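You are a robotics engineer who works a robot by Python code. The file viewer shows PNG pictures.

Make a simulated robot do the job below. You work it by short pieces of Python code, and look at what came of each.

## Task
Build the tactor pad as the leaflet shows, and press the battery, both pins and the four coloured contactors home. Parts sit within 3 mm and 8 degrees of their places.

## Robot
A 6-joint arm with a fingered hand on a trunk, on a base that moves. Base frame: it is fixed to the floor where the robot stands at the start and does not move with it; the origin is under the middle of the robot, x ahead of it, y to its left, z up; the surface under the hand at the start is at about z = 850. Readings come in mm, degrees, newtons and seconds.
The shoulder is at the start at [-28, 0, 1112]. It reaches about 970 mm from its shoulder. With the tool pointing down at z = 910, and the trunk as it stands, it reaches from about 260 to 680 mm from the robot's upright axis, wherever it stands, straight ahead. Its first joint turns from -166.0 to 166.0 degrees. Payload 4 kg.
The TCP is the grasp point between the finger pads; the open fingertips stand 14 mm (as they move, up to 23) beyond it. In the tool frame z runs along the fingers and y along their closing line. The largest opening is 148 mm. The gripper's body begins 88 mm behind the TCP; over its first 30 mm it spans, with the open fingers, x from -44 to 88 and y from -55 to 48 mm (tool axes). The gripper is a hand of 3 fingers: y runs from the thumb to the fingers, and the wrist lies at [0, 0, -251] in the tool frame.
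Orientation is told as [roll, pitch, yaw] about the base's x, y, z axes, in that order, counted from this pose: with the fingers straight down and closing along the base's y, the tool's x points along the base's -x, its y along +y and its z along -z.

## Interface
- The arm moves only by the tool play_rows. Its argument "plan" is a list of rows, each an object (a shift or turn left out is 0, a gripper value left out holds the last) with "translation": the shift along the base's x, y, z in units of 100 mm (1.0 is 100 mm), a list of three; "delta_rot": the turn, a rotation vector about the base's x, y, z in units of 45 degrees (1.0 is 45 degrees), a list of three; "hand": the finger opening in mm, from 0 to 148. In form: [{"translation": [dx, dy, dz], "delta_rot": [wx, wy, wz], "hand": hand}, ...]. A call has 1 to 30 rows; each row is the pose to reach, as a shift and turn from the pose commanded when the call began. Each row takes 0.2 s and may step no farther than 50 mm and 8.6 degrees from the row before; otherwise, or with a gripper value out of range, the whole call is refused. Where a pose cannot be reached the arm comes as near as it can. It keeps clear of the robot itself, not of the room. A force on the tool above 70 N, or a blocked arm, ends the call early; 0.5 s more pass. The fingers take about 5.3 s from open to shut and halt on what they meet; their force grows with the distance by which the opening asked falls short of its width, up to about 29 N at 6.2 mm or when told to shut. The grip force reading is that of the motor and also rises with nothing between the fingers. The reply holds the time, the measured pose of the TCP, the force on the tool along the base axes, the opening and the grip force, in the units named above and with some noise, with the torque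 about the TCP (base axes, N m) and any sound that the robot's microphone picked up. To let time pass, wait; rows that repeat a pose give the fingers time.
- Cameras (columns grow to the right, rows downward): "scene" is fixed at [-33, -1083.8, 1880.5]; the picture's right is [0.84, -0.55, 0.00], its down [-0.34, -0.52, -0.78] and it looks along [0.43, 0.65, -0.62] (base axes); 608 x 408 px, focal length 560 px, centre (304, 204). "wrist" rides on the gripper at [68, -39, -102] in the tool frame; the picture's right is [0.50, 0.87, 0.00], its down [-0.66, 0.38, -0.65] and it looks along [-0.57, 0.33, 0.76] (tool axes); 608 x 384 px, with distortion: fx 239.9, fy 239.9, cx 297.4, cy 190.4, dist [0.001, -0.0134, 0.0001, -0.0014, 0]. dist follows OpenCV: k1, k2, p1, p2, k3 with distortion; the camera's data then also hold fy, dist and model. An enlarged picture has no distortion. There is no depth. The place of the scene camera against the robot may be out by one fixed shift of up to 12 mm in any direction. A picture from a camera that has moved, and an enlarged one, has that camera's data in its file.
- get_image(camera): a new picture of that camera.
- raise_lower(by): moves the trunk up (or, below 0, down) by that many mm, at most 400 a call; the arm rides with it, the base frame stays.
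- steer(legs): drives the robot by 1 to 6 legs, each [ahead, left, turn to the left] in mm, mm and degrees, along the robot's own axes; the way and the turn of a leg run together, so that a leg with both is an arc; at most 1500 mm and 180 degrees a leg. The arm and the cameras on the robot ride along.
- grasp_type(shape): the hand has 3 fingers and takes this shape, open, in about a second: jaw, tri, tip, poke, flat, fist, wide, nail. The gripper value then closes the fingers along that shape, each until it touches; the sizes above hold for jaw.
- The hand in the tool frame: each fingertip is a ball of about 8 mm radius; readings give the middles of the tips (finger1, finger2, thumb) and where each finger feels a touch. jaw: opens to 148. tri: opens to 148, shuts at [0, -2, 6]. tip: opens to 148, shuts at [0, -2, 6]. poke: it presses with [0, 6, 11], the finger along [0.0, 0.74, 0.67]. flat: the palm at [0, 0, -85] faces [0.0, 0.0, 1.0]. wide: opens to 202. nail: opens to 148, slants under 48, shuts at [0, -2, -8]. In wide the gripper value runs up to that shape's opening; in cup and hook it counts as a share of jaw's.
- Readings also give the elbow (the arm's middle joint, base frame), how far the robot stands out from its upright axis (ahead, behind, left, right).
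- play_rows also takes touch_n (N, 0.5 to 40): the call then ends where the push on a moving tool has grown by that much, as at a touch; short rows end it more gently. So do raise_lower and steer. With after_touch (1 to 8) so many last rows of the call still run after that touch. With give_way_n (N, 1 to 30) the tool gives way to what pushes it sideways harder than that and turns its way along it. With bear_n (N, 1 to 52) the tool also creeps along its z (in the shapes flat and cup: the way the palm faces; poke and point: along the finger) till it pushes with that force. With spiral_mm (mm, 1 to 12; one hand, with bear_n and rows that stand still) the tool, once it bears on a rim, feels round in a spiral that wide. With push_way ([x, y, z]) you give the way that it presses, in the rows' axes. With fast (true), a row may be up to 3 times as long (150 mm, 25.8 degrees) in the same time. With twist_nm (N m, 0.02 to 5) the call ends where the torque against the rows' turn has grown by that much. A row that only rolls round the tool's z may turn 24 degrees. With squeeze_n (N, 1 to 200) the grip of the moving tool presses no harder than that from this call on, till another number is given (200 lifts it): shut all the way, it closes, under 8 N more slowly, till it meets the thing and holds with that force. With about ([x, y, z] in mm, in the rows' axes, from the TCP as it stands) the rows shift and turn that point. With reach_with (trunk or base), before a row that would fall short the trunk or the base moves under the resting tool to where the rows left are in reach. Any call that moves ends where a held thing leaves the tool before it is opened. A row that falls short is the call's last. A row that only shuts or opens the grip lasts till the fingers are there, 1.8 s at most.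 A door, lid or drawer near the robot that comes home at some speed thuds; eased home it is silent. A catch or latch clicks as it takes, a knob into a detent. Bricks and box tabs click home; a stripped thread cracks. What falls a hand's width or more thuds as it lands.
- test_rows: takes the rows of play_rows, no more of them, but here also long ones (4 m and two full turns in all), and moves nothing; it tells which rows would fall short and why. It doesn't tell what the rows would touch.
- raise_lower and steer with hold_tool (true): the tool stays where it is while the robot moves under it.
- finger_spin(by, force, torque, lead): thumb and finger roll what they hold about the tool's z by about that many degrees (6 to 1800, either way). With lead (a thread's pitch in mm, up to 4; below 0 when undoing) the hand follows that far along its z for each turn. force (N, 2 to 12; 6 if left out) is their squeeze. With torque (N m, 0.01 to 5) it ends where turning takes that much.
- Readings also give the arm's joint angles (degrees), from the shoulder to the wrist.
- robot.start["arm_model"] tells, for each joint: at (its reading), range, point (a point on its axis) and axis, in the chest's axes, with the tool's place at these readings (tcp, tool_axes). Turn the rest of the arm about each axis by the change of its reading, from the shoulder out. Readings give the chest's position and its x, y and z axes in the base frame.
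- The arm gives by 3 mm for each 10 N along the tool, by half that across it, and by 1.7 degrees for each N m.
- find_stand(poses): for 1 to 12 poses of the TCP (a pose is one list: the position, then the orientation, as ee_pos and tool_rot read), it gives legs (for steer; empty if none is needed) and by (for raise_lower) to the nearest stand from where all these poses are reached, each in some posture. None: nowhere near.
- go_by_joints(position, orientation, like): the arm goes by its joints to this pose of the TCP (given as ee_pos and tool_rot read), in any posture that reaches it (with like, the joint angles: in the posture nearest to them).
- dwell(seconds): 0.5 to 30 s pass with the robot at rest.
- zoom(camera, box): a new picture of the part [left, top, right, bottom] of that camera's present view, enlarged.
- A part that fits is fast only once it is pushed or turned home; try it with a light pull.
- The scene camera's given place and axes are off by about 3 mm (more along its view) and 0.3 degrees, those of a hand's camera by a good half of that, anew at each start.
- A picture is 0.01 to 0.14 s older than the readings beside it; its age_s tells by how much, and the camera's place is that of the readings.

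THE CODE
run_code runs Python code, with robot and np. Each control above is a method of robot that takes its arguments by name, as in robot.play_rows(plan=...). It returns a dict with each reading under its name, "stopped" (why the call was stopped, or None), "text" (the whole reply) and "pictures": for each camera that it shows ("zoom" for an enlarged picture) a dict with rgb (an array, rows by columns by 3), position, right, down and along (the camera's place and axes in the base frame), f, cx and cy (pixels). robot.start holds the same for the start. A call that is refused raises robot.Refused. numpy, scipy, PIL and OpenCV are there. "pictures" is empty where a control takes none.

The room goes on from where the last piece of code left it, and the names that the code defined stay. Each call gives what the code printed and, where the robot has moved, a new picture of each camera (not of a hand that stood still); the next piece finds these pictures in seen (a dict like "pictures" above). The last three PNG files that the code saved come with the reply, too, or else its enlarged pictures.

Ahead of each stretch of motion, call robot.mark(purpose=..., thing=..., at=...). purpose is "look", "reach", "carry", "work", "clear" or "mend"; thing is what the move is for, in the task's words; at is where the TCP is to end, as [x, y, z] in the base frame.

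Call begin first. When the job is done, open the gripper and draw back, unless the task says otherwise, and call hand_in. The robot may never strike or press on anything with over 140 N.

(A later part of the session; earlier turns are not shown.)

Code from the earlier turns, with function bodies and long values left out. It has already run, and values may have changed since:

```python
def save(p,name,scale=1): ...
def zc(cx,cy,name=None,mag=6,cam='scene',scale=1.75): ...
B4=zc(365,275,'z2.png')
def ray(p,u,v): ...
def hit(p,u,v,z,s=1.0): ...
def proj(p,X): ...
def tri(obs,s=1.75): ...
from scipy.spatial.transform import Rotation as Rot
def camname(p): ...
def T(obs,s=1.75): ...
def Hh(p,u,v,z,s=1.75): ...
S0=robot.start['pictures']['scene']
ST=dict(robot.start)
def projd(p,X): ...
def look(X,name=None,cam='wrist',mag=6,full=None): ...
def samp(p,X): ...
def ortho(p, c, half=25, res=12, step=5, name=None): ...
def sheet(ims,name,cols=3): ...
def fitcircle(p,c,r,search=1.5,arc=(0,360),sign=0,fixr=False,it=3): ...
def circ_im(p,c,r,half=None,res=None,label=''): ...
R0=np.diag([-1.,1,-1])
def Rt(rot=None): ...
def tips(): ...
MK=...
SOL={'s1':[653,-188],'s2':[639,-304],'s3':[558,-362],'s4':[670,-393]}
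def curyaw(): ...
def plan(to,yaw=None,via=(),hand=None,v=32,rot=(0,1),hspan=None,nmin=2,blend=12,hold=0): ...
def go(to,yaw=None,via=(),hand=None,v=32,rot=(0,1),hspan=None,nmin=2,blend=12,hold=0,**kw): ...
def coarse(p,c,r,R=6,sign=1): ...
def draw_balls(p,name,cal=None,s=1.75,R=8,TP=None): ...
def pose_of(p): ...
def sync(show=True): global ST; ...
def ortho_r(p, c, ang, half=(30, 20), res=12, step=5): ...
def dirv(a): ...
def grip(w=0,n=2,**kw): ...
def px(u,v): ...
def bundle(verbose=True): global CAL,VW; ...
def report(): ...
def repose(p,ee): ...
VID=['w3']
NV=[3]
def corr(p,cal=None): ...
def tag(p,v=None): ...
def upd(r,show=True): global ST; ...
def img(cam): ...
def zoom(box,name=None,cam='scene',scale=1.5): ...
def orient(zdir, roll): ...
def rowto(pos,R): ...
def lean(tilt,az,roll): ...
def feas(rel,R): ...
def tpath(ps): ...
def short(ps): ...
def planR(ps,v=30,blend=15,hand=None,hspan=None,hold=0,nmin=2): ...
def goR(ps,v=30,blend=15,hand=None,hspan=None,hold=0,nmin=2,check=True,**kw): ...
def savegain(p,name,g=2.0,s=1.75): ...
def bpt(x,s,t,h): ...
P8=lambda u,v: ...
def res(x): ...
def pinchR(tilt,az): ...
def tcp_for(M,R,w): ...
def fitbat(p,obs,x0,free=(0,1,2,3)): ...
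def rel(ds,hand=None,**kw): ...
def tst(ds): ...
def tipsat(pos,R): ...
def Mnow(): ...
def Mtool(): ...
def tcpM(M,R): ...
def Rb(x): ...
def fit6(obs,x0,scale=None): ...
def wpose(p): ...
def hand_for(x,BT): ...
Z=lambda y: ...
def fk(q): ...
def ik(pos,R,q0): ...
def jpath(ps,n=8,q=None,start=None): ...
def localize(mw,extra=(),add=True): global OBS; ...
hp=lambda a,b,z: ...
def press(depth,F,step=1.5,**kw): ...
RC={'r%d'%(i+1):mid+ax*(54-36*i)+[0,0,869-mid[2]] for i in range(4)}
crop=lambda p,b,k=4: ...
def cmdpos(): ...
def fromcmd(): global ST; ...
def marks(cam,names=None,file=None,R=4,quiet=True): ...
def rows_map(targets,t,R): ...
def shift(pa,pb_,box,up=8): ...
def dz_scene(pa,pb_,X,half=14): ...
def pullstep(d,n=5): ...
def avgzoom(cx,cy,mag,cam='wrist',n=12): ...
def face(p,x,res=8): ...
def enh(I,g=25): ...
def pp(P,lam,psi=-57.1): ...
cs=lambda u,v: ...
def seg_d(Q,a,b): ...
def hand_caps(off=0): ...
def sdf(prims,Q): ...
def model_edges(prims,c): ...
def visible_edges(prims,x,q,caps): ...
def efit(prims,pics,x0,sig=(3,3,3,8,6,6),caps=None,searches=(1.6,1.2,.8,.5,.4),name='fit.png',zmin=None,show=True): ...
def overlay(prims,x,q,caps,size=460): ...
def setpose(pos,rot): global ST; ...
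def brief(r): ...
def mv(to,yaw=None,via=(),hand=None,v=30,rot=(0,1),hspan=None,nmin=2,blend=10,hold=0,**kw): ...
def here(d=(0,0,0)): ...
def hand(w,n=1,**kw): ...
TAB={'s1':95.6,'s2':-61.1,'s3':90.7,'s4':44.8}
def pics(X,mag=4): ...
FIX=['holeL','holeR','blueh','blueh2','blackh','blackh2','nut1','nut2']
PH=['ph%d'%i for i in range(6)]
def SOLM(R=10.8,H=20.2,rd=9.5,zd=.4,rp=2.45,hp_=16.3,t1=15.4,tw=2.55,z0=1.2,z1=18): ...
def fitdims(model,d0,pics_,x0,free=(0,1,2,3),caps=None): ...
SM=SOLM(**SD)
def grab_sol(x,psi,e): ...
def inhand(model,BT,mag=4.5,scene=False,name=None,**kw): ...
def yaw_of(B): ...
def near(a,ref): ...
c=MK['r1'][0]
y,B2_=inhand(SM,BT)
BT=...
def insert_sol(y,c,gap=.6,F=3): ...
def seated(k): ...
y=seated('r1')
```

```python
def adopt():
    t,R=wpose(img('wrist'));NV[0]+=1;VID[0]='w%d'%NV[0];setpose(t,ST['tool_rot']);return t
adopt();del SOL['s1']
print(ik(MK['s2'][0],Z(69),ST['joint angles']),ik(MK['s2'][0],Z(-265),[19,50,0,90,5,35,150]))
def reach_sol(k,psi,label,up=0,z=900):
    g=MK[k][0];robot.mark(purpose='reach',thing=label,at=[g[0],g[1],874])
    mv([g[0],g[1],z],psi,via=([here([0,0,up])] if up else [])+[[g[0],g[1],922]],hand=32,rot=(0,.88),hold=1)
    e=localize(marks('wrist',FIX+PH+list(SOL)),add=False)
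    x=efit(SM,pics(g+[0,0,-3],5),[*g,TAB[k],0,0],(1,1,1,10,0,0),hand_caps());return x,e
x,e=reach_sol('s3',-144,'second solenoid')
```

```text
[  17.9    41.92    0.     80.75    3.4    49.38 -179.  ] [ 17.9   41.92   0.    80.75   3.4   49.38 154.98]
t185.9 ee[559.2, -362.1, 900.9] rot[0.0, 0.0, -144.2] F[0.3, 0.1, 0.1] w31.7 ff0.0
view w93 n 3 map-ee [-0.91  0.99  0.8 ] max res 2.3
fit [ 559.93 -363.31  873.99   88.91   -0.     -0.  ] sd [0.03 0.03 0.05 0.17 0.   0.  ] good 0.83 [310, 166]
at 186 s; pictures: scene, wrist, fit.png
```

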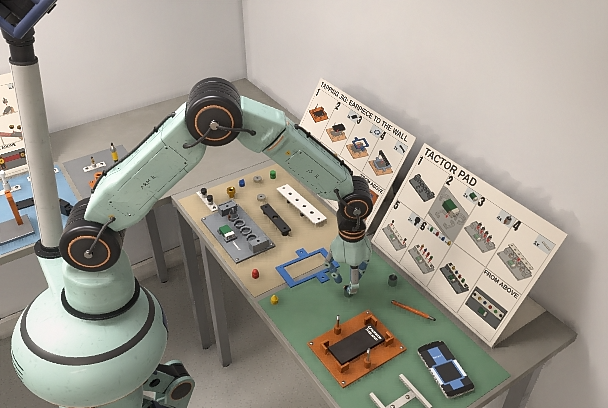

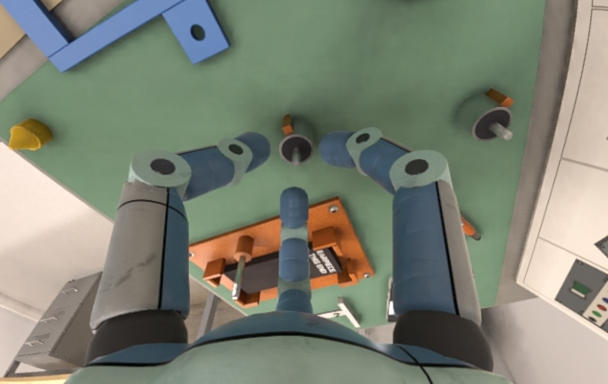

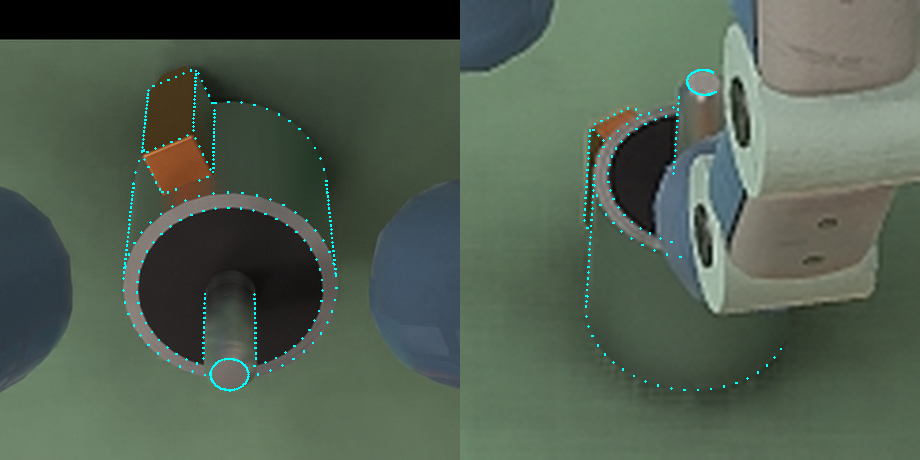

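```python
TAB['s4']=efit(SM,pics(MK['s4'][0],5),[*MK['s4'][0],TAB['s4'],0,0],(1,1,1,10,0,0),hand_caps(),name=None)[3]
GC=np.array([.4,.5,0])
def grab_sol(x,psi,e):
    mv(np.array([x[0],x[1],873.9])-e-Z(psi).apply(GC),psi,v=11)
    r=hand(18,3,squeeze_n=3.5)
    y,B=inhand(SM,(GC,Z(x[3]-psi).as_matrix()),name='fit.png')
    assert efit.good>.55 and r['finger_force']>2 and B[0][2]>-2,'check grip'
    return B
def carry_sol(BT,k,ref,label,z=918):
    c=MK[k][0];robot.mark(purpose='carry',thing=label,at=[c[0],c[1],883])
    psi=near(180.4-yaw_of(BT),ref);tt=np.array([c[0],c[1],896])-Z(psi).apply(BT[0])
    mv(tt,psi,via=[[*here()[:2],z],[*tt[:2],z]],v=26,rot=(.1,.9),blend=7,hold=1)
    localize(marks('wrist',FIX+PH+list(RC)),add=False);y,B=inhand(SM,BT,scene=True,name='fit.png')
    print('bottom-ring',y[:3]+Rb(y)@[0,0,-20.65]-c);return y,B,c
BT=grab_sol(x,-145.1,e);del SOL['s3']
y,BT,c=carry_sol(BT,'r4',-55,'second solenoid')
```

```text
fit [ 673.02 -395.36  874.13   39.7     0.     -0.  ] sd [0.02 0.02 0.04 0.4  0.   0.  ] good 0.80 [275, 238]
t187.1 ee[559.6, -363.3, 873.6] rot[-0.1, -0.2, -145.0] F[0.4, 0.3, 0.1] w31.7 ff0.1
t188.4 ee[559.6, -363.2, 873.8] rot[0.0, -0.2, -145.0] F[-0.17, -0.19, 0.04] w21.3 ff3.5 touch: [[8.5, 6.4, 5.1], [-10.0, 4.3, 5.2], [1.3, -11.5, 5.5]]
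fit [ 560.86 -364.14  872.96   86.43    0.27   -1.49] sd [0.09 0.17 0.26 0.33 0.27 0.21] good 0.87 [231]
  in hand [ 0.29  0.37 -0.13] [  -1.49    0.27 -128.47]
t192.7 ee[455.5, -68.2, 896.6] rot[0.1, 0.0, -51.3] F[-0.8, 0.1, -0.5] w20.4 ff3.7 touch: [[9.0, 5.6, 4.3], [-9.9, 5.3, 6.2], [1.4, -11.0, 5.2]]
view w96 n 8 map-ee [-0.5   0.74  1.31] max res 6.6
fit [ 455.5   -67.42  897.7  -179.34   -0.16   -1.04] sd [0.04 0.03 0.05 0.31 0.17 0.17] good 0.78 [237, 149]
  in hand [-0.4   0.25  0.25] [  -0.95   -0.26 -127.97]
bottom-ring [-1.09  1.57  6.83]
at 193 s; pictures: scene, wrist, fit.png
```

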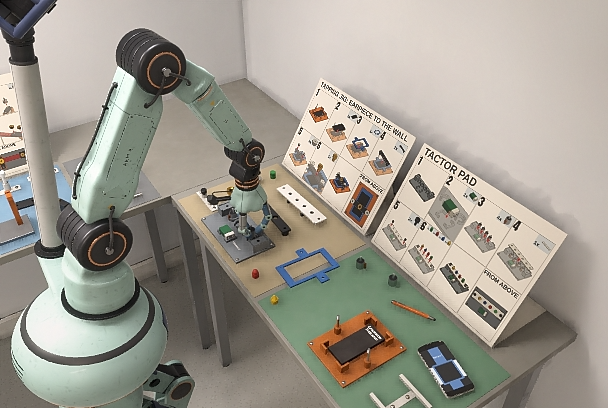

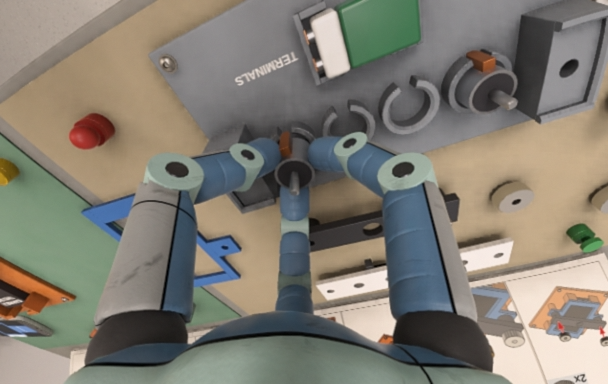

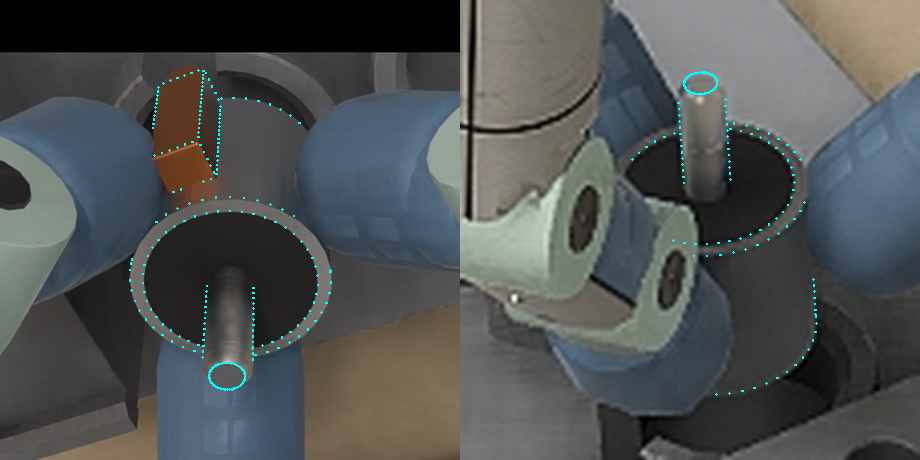

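```python
def place_sol(y,c,k,label,gap,w=27):
    y=insert_sol(y,c,gap);print('top above seat',y[2]-882.2,y[:2]-c[:2]);adopt()
    assert y[2]-882.2<5 and np.linalg.norm(y[:2]-c[:2])<2
    robot.mark(purpose='clear',thing=label,at=[c[0],c[1],918])
    hand(w);mv([*here()[:2],918],hand=32,hspan=.5,v=10);y=seated(k);adopt();return y
y=place_sol(y,c,'r4','second solenoid',4.2)
```

```text
t194.8 ee[454.9, -70.0, 883.4] rot[0.1, 0.0, -51.3] F[0.9, 0.0, 0.0] w20.7 ff2.7 touch: [[9.7, 6.3, 5.8], [-10.3, 4.8, 5.3], [1.1, -9.9, 4.9]] stopped in row 7: the force on the tool changed by as much as was asked; the commanded pose now lies on the row's line, as far along as the tool got
  now at [456.52 -69.08 885.52]
view w97 n 10 map-ee [-0.95 -0.55 -0.7 ] max res 2.6
fit [ 455.68  -68.84  885.1  -178.99    2.28    0.15] sd [0.04 0.04 0.06 0.34 0.21 0.19] good 0.73 [236, 151]
  in hand [-0.55  0.58  0.28] [   0.25    2.14 -127.59]
top above seat 2.899690976408806 [-0.85 -0.22]
t195.6 ee[455.1, -69.8, 883.6] rot[0.1, 0.0, -51.3] F[0.4, 0.65, -0.13] w26.4 ff0.1 touch: [-, -, [-4.0, -30.3, -2.1]]
t197.1 ee[456.1, -68.8, 917.0] rot[0.1, 0.0, -51.3] F[0.0, 0.2, -0.9] w32.0 ff0.1
view w100 n 9 map-ee [ 0.   -0.12 -0.39] max res 3.0
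fit [456.31 -69.03 882.16 177.48  -0.05  -0.02] sd [0.03 0.03 0.06 0.24 0.18 0.19] good 0.77 [239, 191]
off seat [-0.21 -0.41  0.51 -2.92 -0.05 -0.02]
at 197 s; pictures: scene, wrist, fit.png
```

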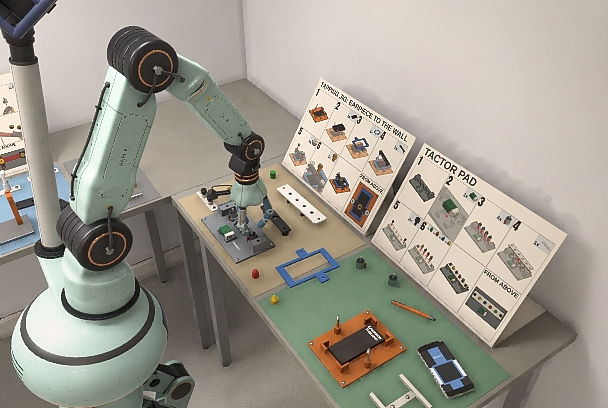

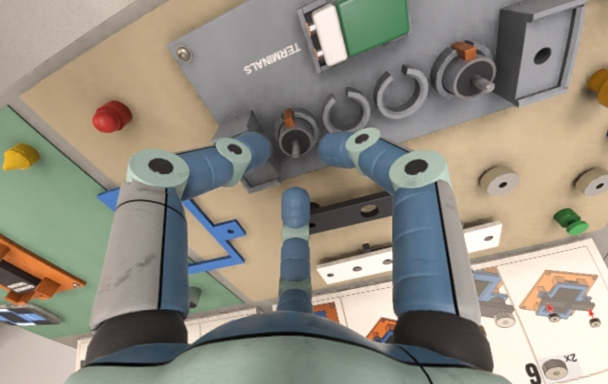

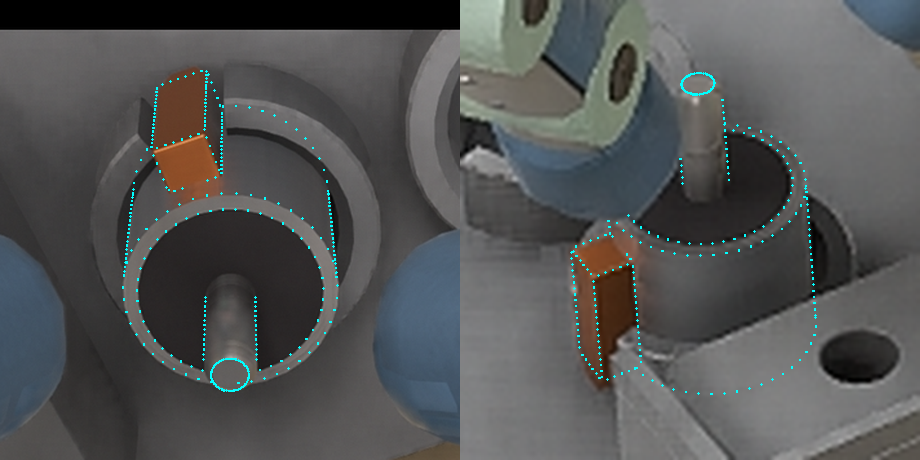

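```python
A_=Hh(B4,597,8,853);B_=Hh(S0,492,346,853,1);u_=(B_-A_)/np.linalg.norm(B_-A_);o,d=ray(corr(S0),423,143);C_=o+d*((A_-o)@u_)/(d@u_)
nL=np.cross(u_,C_-A_);nL/=np.linalg.norm(nL);nL*=-np.sign(nL[0]);print(A_,B_,C_,nL)
def clear_leaf(p,psi,w,A_=A_,nL=nL):
    r=w/2+8;o=[]
    for a in (psi-90,psi+30,psi+150): o.append(min((p+dirv(a)*rr+[0,0,z]-A_)@nL-R for rr,z,R in((r,-6,9),(r+18,12,11),(45+.45*r,46,13))))
    return np.round(o+[(p+dirv(psi+210)*92+[0,0,118]-A_)@nL-20,(p+[0,0,135]-A_)@nL-58])
for psi in (-170.7,-160,-50.7): print(psi,clear_leaf(MK['s4'][0],psi,32))
x,e=reach_sol('s2',-13.4,'third solenoid')
```

```text
[ 725.61 -245.12  853.  ] [ 735.96 -663.08  853.  ] [ 871.19 -241.51 1115.59] [-0.87 -0.02  0.48]
-170.7 [51. 64. 21. 33. 67.]
-160 [54. 62. 19. 44. 67.]
-50.7 [ 64.  21.  51. 171.  67.]
t200.5 ee[644.0, -302.7, 899.7] rot[0.4, 0.0, -13.5] F[-0.3, 0.1, 0.3] w32.0 ff0.0
view w102 n 3 map-ee [1.59 0.72 0.97] max res 7.8
fit [ 642.09 -303.99  874.14  -57.03   -0.     -0.  ] sd [0.06 0.03 0.09 0.35 0.   0.  ] good 0.81 [259, 209]
at 200 s; pictures: scene, wrist, fit.png
```

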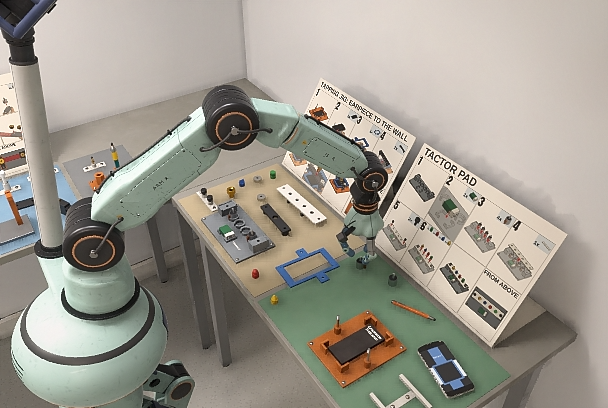

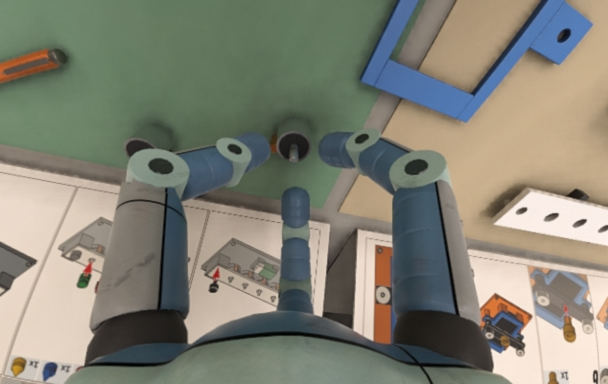

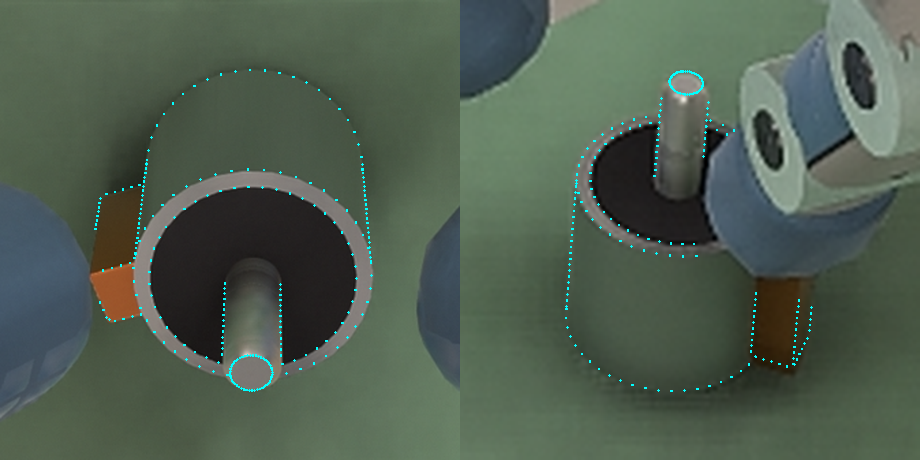

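```python
import inspect
BT=grab_sol(x,-12.4,e); del SOL['s2']; y,BT,c=carry_sol(BT,'r2',-135,'third solenoid',z=926)
```

```text
t201.5 ee[640.6, -305.2, 871.2] rot[0.4, -0.1, -12.5] F[-0.1, 0.4, -0.1] w32.0 ff0.1
t202.9 ee[640.5, -305.3, 871.3] rot[0.4, -0.1, -12.5] F[0.37, 0.21, 0.26] w21.7 ff3.2 touch: [[9.7, 5.5, 4.7], [-6.7, 4.4, 5.4], [-0.2, -12.0, 4.7]]
fit [ 639.32 -305.68  874.06  -57.15    0.17    0.05] sd [0.19 0.05 0.26 0.56 0.19 0.22] good 0.81 [187]
  in hand [-0.54 -0.71  1.12] [  0.05   0.17 -44.75]
t207.8 ee[458.0, 3.0, 895.5] rot[0.3, 0.2, -134.9] F[-0.7, -0.3, -0.4] w21.5 ff3.1 touch: [[9.4, 4.2, 4.9], [-8.1, 5.2, 5.3], [0.5, -12.4, 5.3]]
view w105 n 6 map-ee [0.27 1.26 0.82] max res 6.1
fit [ 456.29    4.7   897.15 -179.9     1.07    0.69] sd [0.03 0.05 0.06 0.43 0.17 0.23] good 0.82 [187, 120]
  in hand [-0.78 -0.84  1.45] [  0.61   0.75 -45.02]
bottom-ring [0.72 1.28 6.33]
at 208 s; pictures: scene, wrist, fit.png
```

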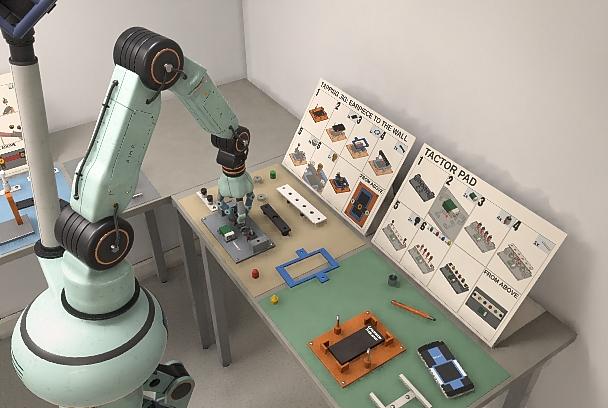

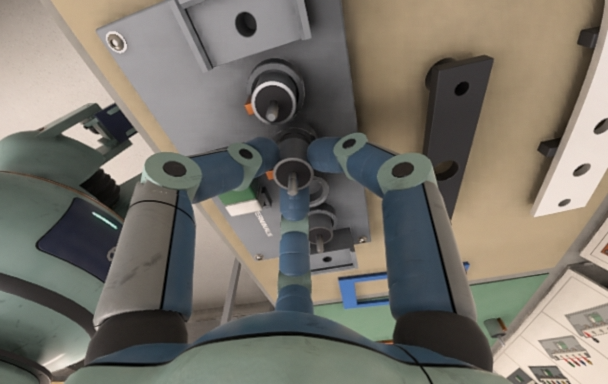

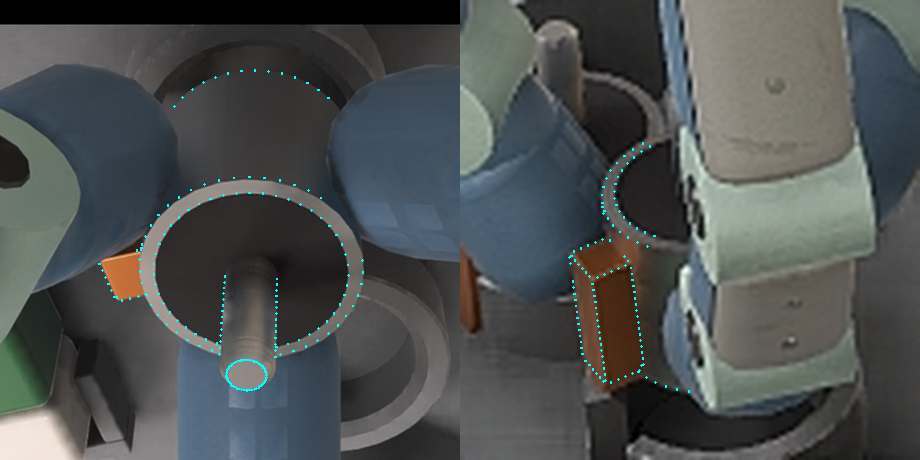

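```python
print(list(RC),FIX,PH)
mw=marks('wrist',FIX+PH+list(RC));print(list(mw))
localize(mw,add=False)
for k,p,uv in mw.values(): print(k,proj(corr(p),MK[k][0])-uv)
y,BT=inhand(SM,BT,scene=True,name='fit.png');print('bottom-ring',y[:3]+Rb(y)@[0,0,-20.65]-c)
```

```text
['r1', 'r2', 'r3', 'r4'] ['holeL', 'holeR', 'blueh', 'blueh2', 'blackh', 'blackh2', 'nut1', 'nut2'] ['ph0', 'ph1', 'ph2', 'ph3', 'ph4', 'ph5']
['holeL', 'holeR', 'blackh', 'ph3', 'ph4', 'ph5']
view w105 n 6 map-ee [0.28 1.24 0.84] max res 5.9
holeL [0.5  0.27]
holeR [-0.43 -0.45]
blackh [-0.66 -0.59]
ph3 [0.   0.17]
ph4 [0.1  0.07]
ph5 [0.21 0.12]
fit [ 456.28    4.64  897.1  -179.9     1.09    0.68] sd [0.03 0.05 0.06 0.42 0.17 0.23] good 0.83 [188, 120]
  in hand [-0.73 -0.83  1.39] [  0.6    0.77 -45.02]
bottom-ring [0.71 1.22 6.28]
at 208 s; pictures: fit.png
```

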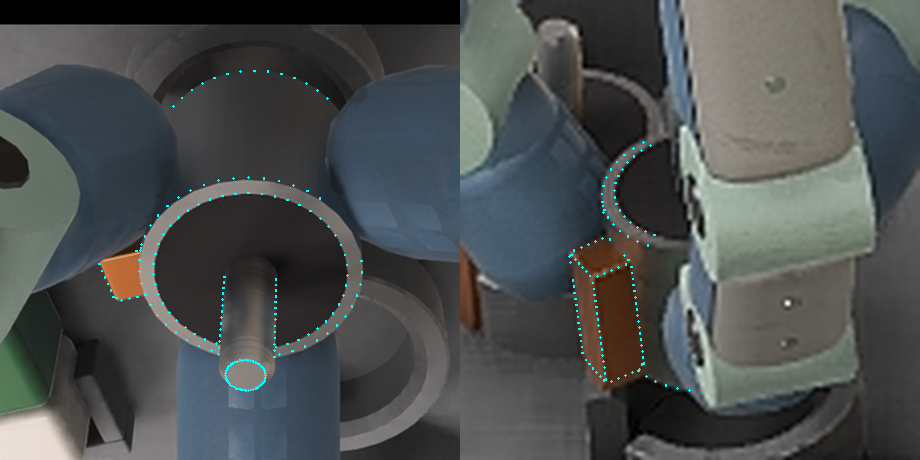

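```python
y2=place_sol(y,c+[0,-.2,0],'r2','third solenoid',1.8)
```

```text
t209.8 ee[456.8, 3.2, 884.2] rot[0.4, 0.1, -134.5] F[-0.4, 1.0, 2.6] w20.9 ff3.1 touch: [[11.5, 6.1, 10.2], [-9.3, 3.6, 4.6], [0.3, -12.5, 5.7]] stopped in row 8: the force on the tool changed by as much as was asked; the commanded pose now lies on the row's line, as far along as the tool got
  now at [456.5    2.52 883.87]
view w106 n 5 map-ee [-0.6  -0.34  0.96] max res 7.4
fit [ 455.56    3.09  885.89 -180.95    0.36    1.07] sd [0.03 0.06 0.07 0.52 0.19 0.25] good 0.76 [180, 116]
  in hand [-0.41 -0.87  1.07] [  0.99   0.03 -46.46]
top above seat 3.693713184874923 [-0.4   0.12]
t210.9 ee[455.9, 1.7, 883.8] rot[0.4, 0.0, -134.5] F[0.02, 0.17, 0.88] w27.3 ff0.0 touch: [-, [-13.5, 13.1, 13.9], -]
t212.3 ee[456.0, 1.5, 915.8] rot[0.4, 0.1, -134.5] F[-1.1, -0.2, -0.4] w33.2 ff0.2
view w109 n 7 map-ee [ 0.14 -0.08 -1.15] max res 6.3
fit [455.69   2.93 882.2  179.74   0.05   0.48] sd [0.02 0.05 0.06 0.37 0.17 0.27] good 0.83 [228, 116]
off seat [-0.27 -0.24  0.55 -0.66  0.05  0.48]
at 212 s; pictures: scene, wrist, fit.png
```

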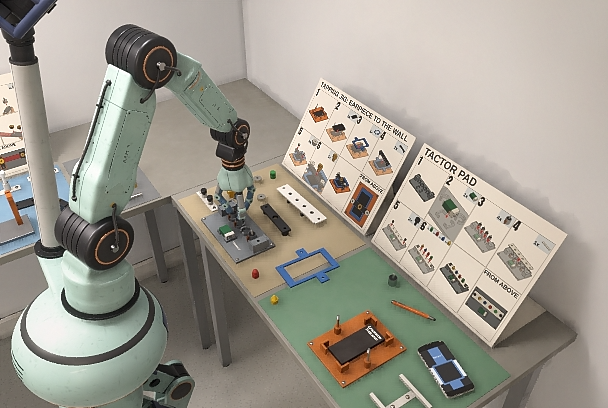

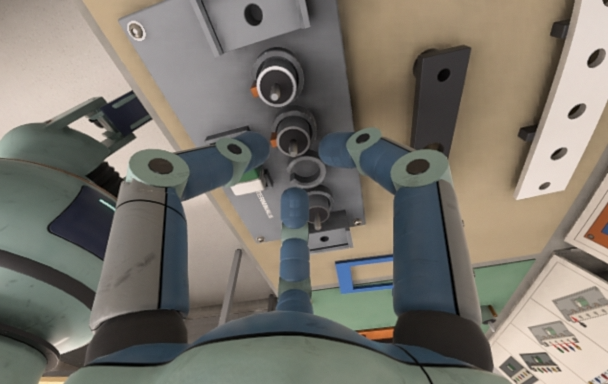

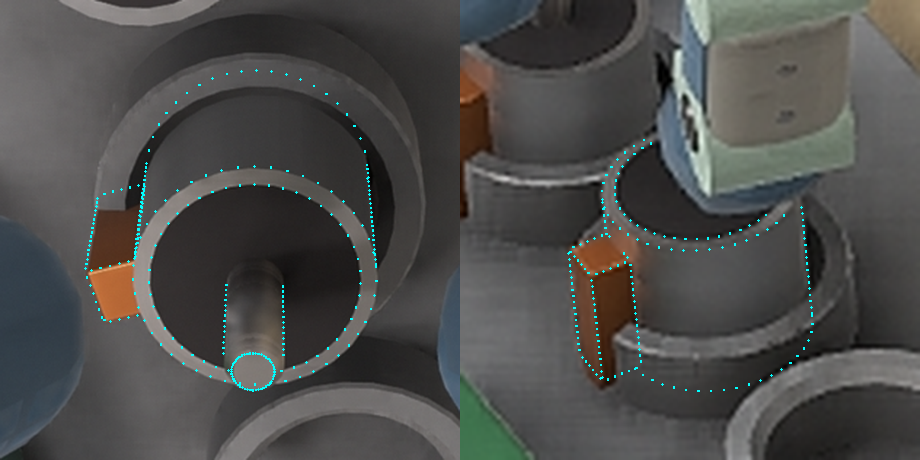

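```python
print(SOL,TAB,MK['s4'])
for psi in (-170.7,-160,-180): print(psi,clear_leaf(np.array([673,-395.4,874]),psi,32))
```

```text
{'s4': [670, -393]} {'s1': 95.6, 's2': np.float64(-57.919767480123035), 's3': np.float64(89.91188108755715), 's4': np.float64(39.70446214477164)} [array([ 673.  , -395.35,  874.57]), 9.35]
-170.7 [50. 64. 20. 33. 67.]
-160 [54. 61. 18. 43. 67.]
-180 [47. 66. 23. 26. 67.]
at 212 s; pictures: none, as the robot has not moved
```

```python
x,e=reach_sol('s4',-170.7,'fourth solenoid',up=8)
```

```text
t217.2 ee[673.6, -394.5, 901.3] rot[0.1, 0.2, -171.0] F[-0.5, -0.3, 0.0] w33.2 ff0.1
view w111 n 2 map-ee [-0.37  0.62  0.37] max res 6.6
fit [ 673.03 -395.3   874.07   38.95    0.      0.  ] sd [0.05 0.04 0.11 0.16 0.   0.  ] good 0.79 [317, 64]
at 217 s; pictures: scene, wrist, fit.png
```

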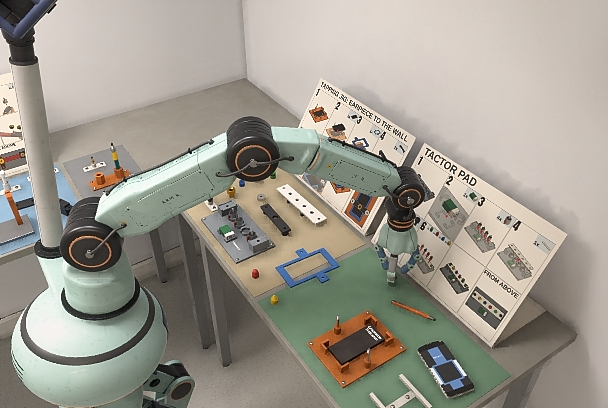

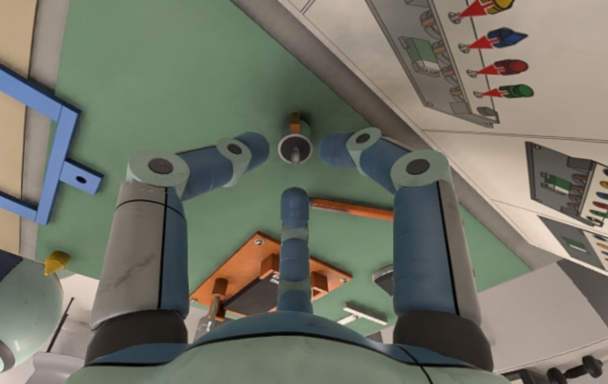

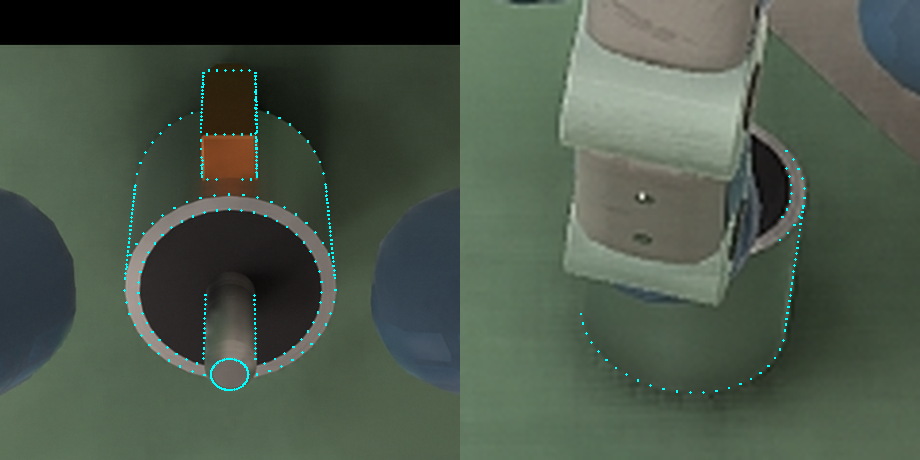

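```python
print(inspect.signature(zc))
LW1=zc(470,65,'a.png',3,'wrist');LW2=zc(478,296,'b.png',6,'scene');LW3=zc(455,275,'c.png',6,'scene')
```

```text
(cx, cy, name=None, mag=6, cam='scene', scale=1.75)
at 217 s; pictures: a.png, b.png, c.png
```

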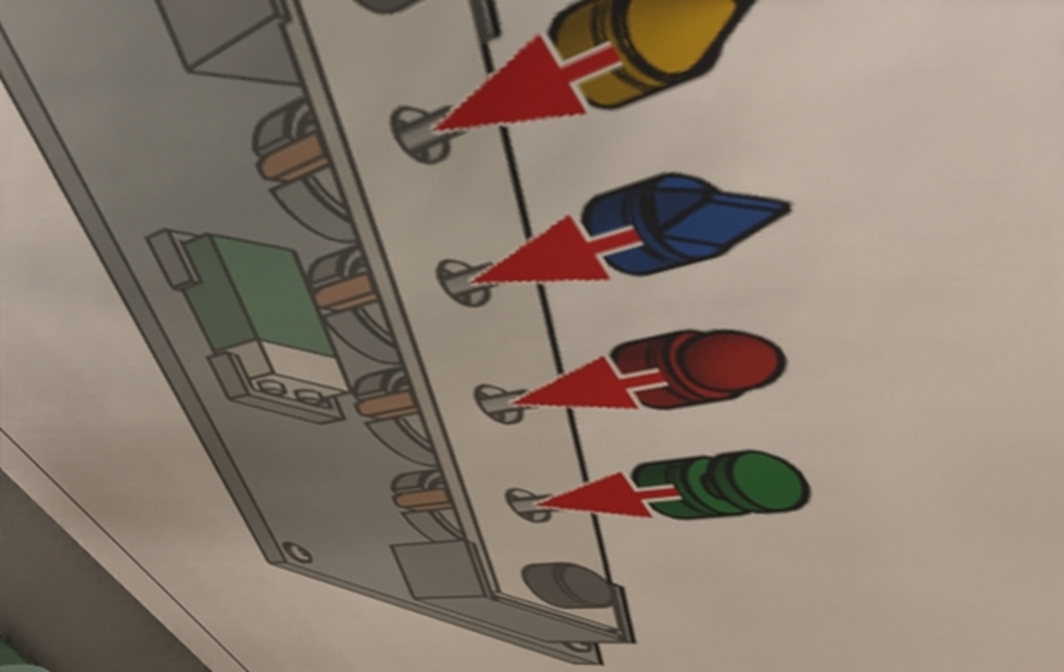

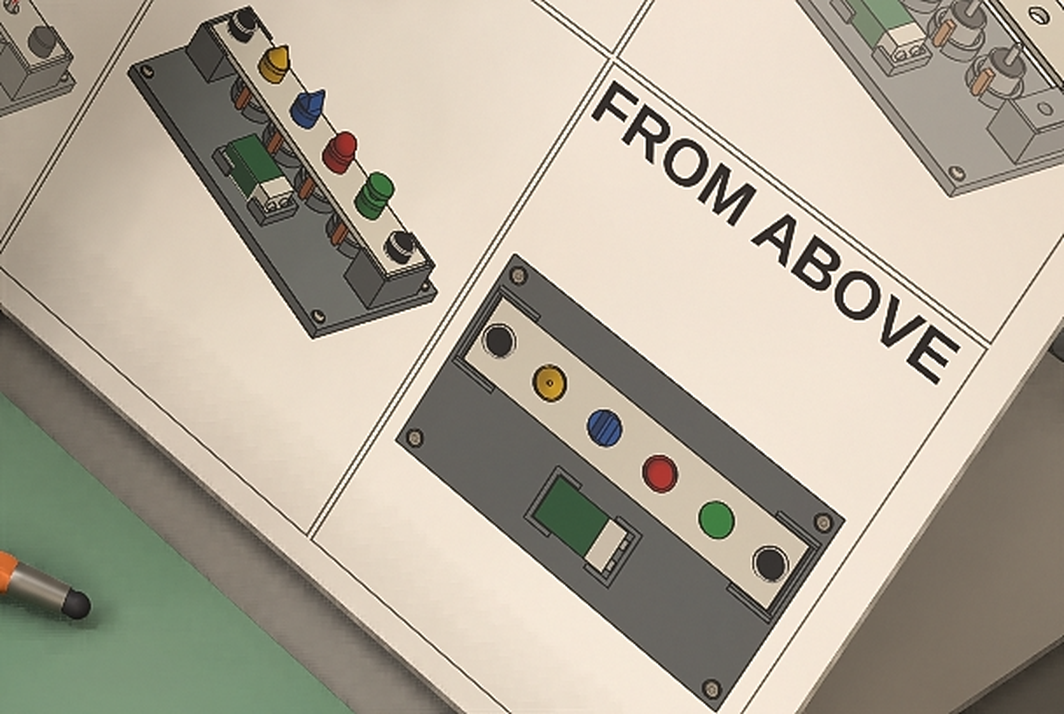

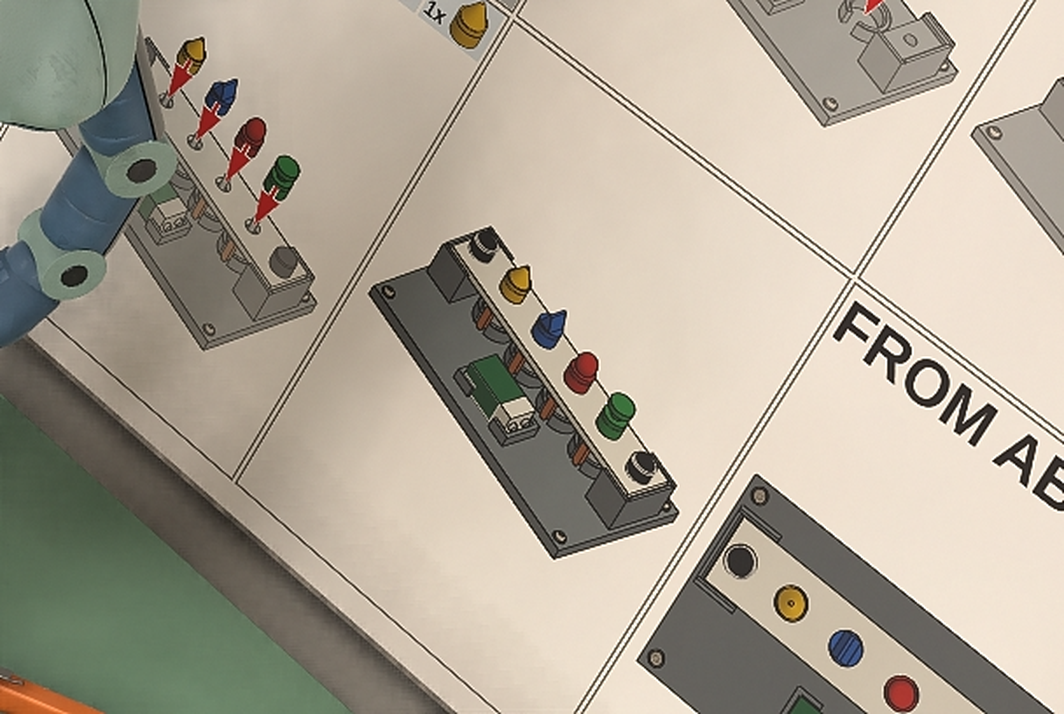

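```python
BT=grab_sol(x,-170.7,e); del SOL['s4']; y,BT,c=carry_sol(BT,'r3',-30,'fourth solenoid',z=928)
```

```text
t218.4 ee[673.3, -395.5, 874.0] rot[0.1, 0.2, -171.0] F[0.3, 0.0, -0.5] w33.2 ff0.0
t219.8 ee[673.4, -395.5, 874.3] rot[0.1, 0.2, -171.0] F[0.21, -0.04, -0.12] w19.8 ff2.6 touch: [[9.4, 6.1, 5.2], [-9.6, 5.8, 6.3], [0.2, -9.9, 5.9]]
fit [ 674.53 -396.31  873.24   40.12    0.77    0.32] sd [0.14 0.12 0.26 0.27 0.24 0.18] good 0.88 [257]
  in hand [-0.65  1.07 -0.29] [   0.32    0.77 -149.18]
t225.6 ee[456.1, -33.7, 896.9] rot[0.4, 0.2, -30.5] F[0.5, -0.6, 0.6] w19.8 ff2.8 touch: [[9.9, 6.2, 5.0], [-8.8, 6.1, 7.0], [0.1, -10.1, 6.2]]
view w114 n 9 map-ee [-0.14 -0.14  0.66] max res 8.1
fit [ 455.93  -32.99  897.03 -179.41    0.49   -0.92] sd [0.06 0.03 0.1  0.27 0.2  0.19] good 0.83 [249, 37]
  in hand [-0.73  0.86  0.08] [  -0.56    0.47 -148.87]
bottom-ring [-0.14  0.05  6.27]
at 226 s; pictures: scene, wrist, fit.png
```

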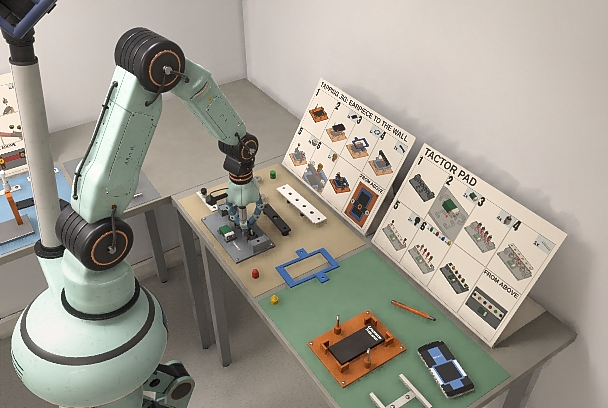

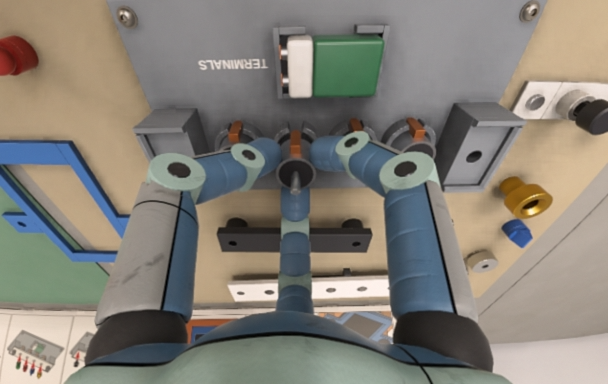

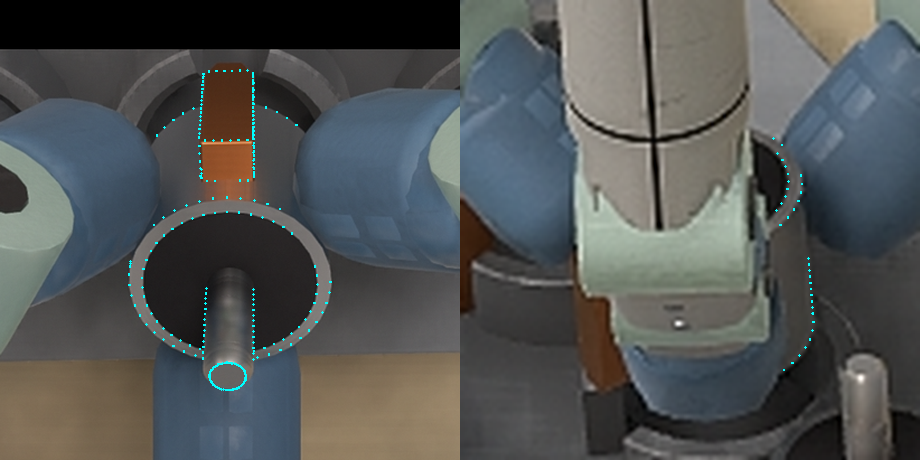

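```python
y2=place_sol(y,c+[0,-.2,0],'r3','fourth solenoid',2.2,w=25.5)
```

```text
t227.5 ee[457.1, -34.8, 884.3] rot[0.5, 0.1, -30.6] F[0.2, 0.7, 0.4] w20.3 ff3.0 touch: [[11.5, 6.0, 7.2], [-9.0, 6.9, 3.8], [-0.7, -10.3, 4.9]] stopped in row 7: the force on the tool changed by as much as was asked; the commanded pose now lies on the row's line, as far along as the tool got
  now at [456.96 -34.32 884.3 ]
view w115 n 9 map-ee [-0.32 -0.51  0.23] max res 7.9
fit [ 456.38  -33.65  884.78 -179.44    0.9    -0.77] sd [0.1  0.04 0.16 0.31 0.27 0.21] good 0.80 [245, 34]
  in hand [-0.82  0.89  0.25] [  -0.39    0.87 -148.88]
top above seat 2.581735612409034 [ 0.14 -0.74]
t228.2 ee[457.2, -34.8, 884.2] rot[0.5, 0.1, -30.6] F[-0.06, 0.12, 0.15] w24.7 ff0.1
t229.6 ee[457.4, -35.1, 918.4] rot[0.5, 0.1, -30.6] F[0.4, -0.2, -0.4] w31.2 ff0.1
view w118 n 11 map-ee [0.71 0.2  0.63] max res 7.7
fit [456.69 -33.1  882.23 180.8    0.17  -0.01] sd [0.04 0.03 0.09 0.23 0.22 0.19] good 0.85 [246, 109]
off seat [ 0.45 -0.38  0.58  0.4   0.17 -0.01]
at 230 s; pictures: scene, wrist, fit.png
```

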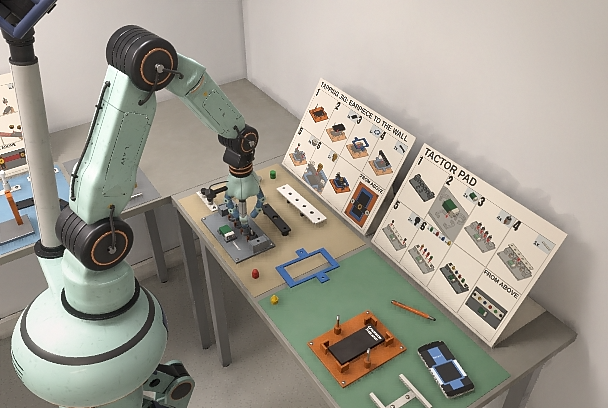

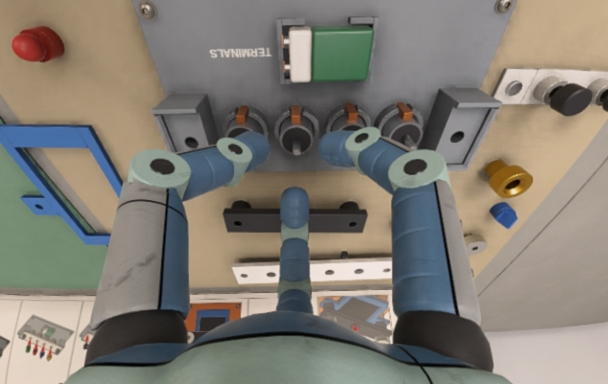

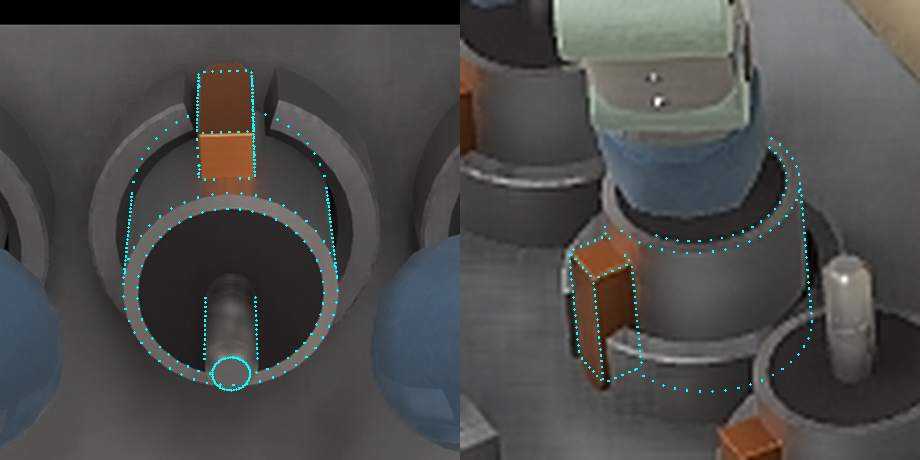

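```python
V118={}
for k,X,m in [('plate',[648,-13,866],3),('pinA',[433,140,875],6),('pinB',[432,179,875],6),('red',[402,-181,865],6),('blue',[555,177,865],6),('green',[654,159,865],6),('yellow',[398,-280,865],6)]:
    V118[k]=[look(np.array(X,float),mag=m),look(np.array(X,float),None,'scene')]
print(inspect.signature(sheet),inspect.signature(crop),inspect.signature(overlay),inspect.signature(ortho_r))
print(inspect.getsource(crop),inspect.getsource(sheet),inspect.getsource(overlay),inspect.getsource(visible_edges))
a=zc(515,255,'a.png',6,'scene');b=look(np.array([648,-13,866.]),'b.png','scene');c_=look(np.array([648,-13,866.]),'c.png',mag=3)
```

```text
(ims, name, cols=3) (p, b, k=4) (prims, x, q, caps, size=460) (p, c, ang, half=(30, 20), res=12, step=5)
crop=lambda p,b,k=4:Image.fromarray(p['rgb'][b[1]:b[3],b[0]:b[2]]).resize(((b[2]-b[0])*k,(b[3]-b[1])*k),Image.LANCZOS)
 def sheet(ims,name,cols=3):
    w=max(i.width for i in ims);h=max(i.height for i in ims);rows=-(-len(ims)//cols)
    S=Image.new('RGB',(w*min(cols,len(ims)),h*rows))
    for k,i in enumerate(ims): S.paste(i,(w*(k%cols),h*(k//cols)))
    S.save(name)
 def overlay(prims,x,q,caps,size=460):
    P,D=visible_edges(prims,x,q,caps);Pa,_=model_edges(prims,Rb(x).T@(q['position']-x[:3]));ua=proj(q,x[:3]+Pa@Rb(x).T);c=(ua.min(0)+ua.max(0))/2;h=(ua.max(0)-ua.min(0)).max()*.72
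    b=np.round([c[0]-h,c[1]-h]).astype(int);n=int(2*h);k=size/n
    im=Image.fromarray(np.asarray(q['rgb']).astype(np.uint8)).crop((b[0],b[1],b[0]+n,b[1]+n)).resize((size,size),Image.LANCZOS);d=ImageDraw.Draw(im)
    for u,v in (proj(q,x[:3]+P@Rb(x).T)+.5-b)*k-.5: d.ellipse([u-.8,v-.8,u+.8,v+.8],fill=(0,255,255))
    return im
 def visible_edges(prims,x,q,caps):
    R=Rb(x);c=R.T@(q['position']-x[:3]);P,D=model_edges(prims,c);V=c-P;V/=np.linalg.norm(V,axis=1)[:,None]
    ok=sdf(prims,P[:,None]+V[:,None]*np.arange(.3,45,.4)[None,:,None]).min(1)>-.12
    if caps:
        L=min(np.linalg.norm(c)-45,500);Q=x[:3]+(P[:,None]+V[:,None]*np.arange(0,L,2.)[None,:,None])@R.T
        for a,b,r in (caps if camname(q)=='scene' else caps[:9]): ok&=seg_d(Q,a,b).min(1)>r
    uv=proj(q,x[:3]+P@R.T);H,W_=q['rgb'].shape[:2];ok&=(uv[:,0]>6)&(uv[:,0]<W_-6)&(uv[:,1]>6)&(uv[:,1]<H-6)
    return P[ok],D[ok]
at 230 s; pictures: a.png, b.png, c.png
```

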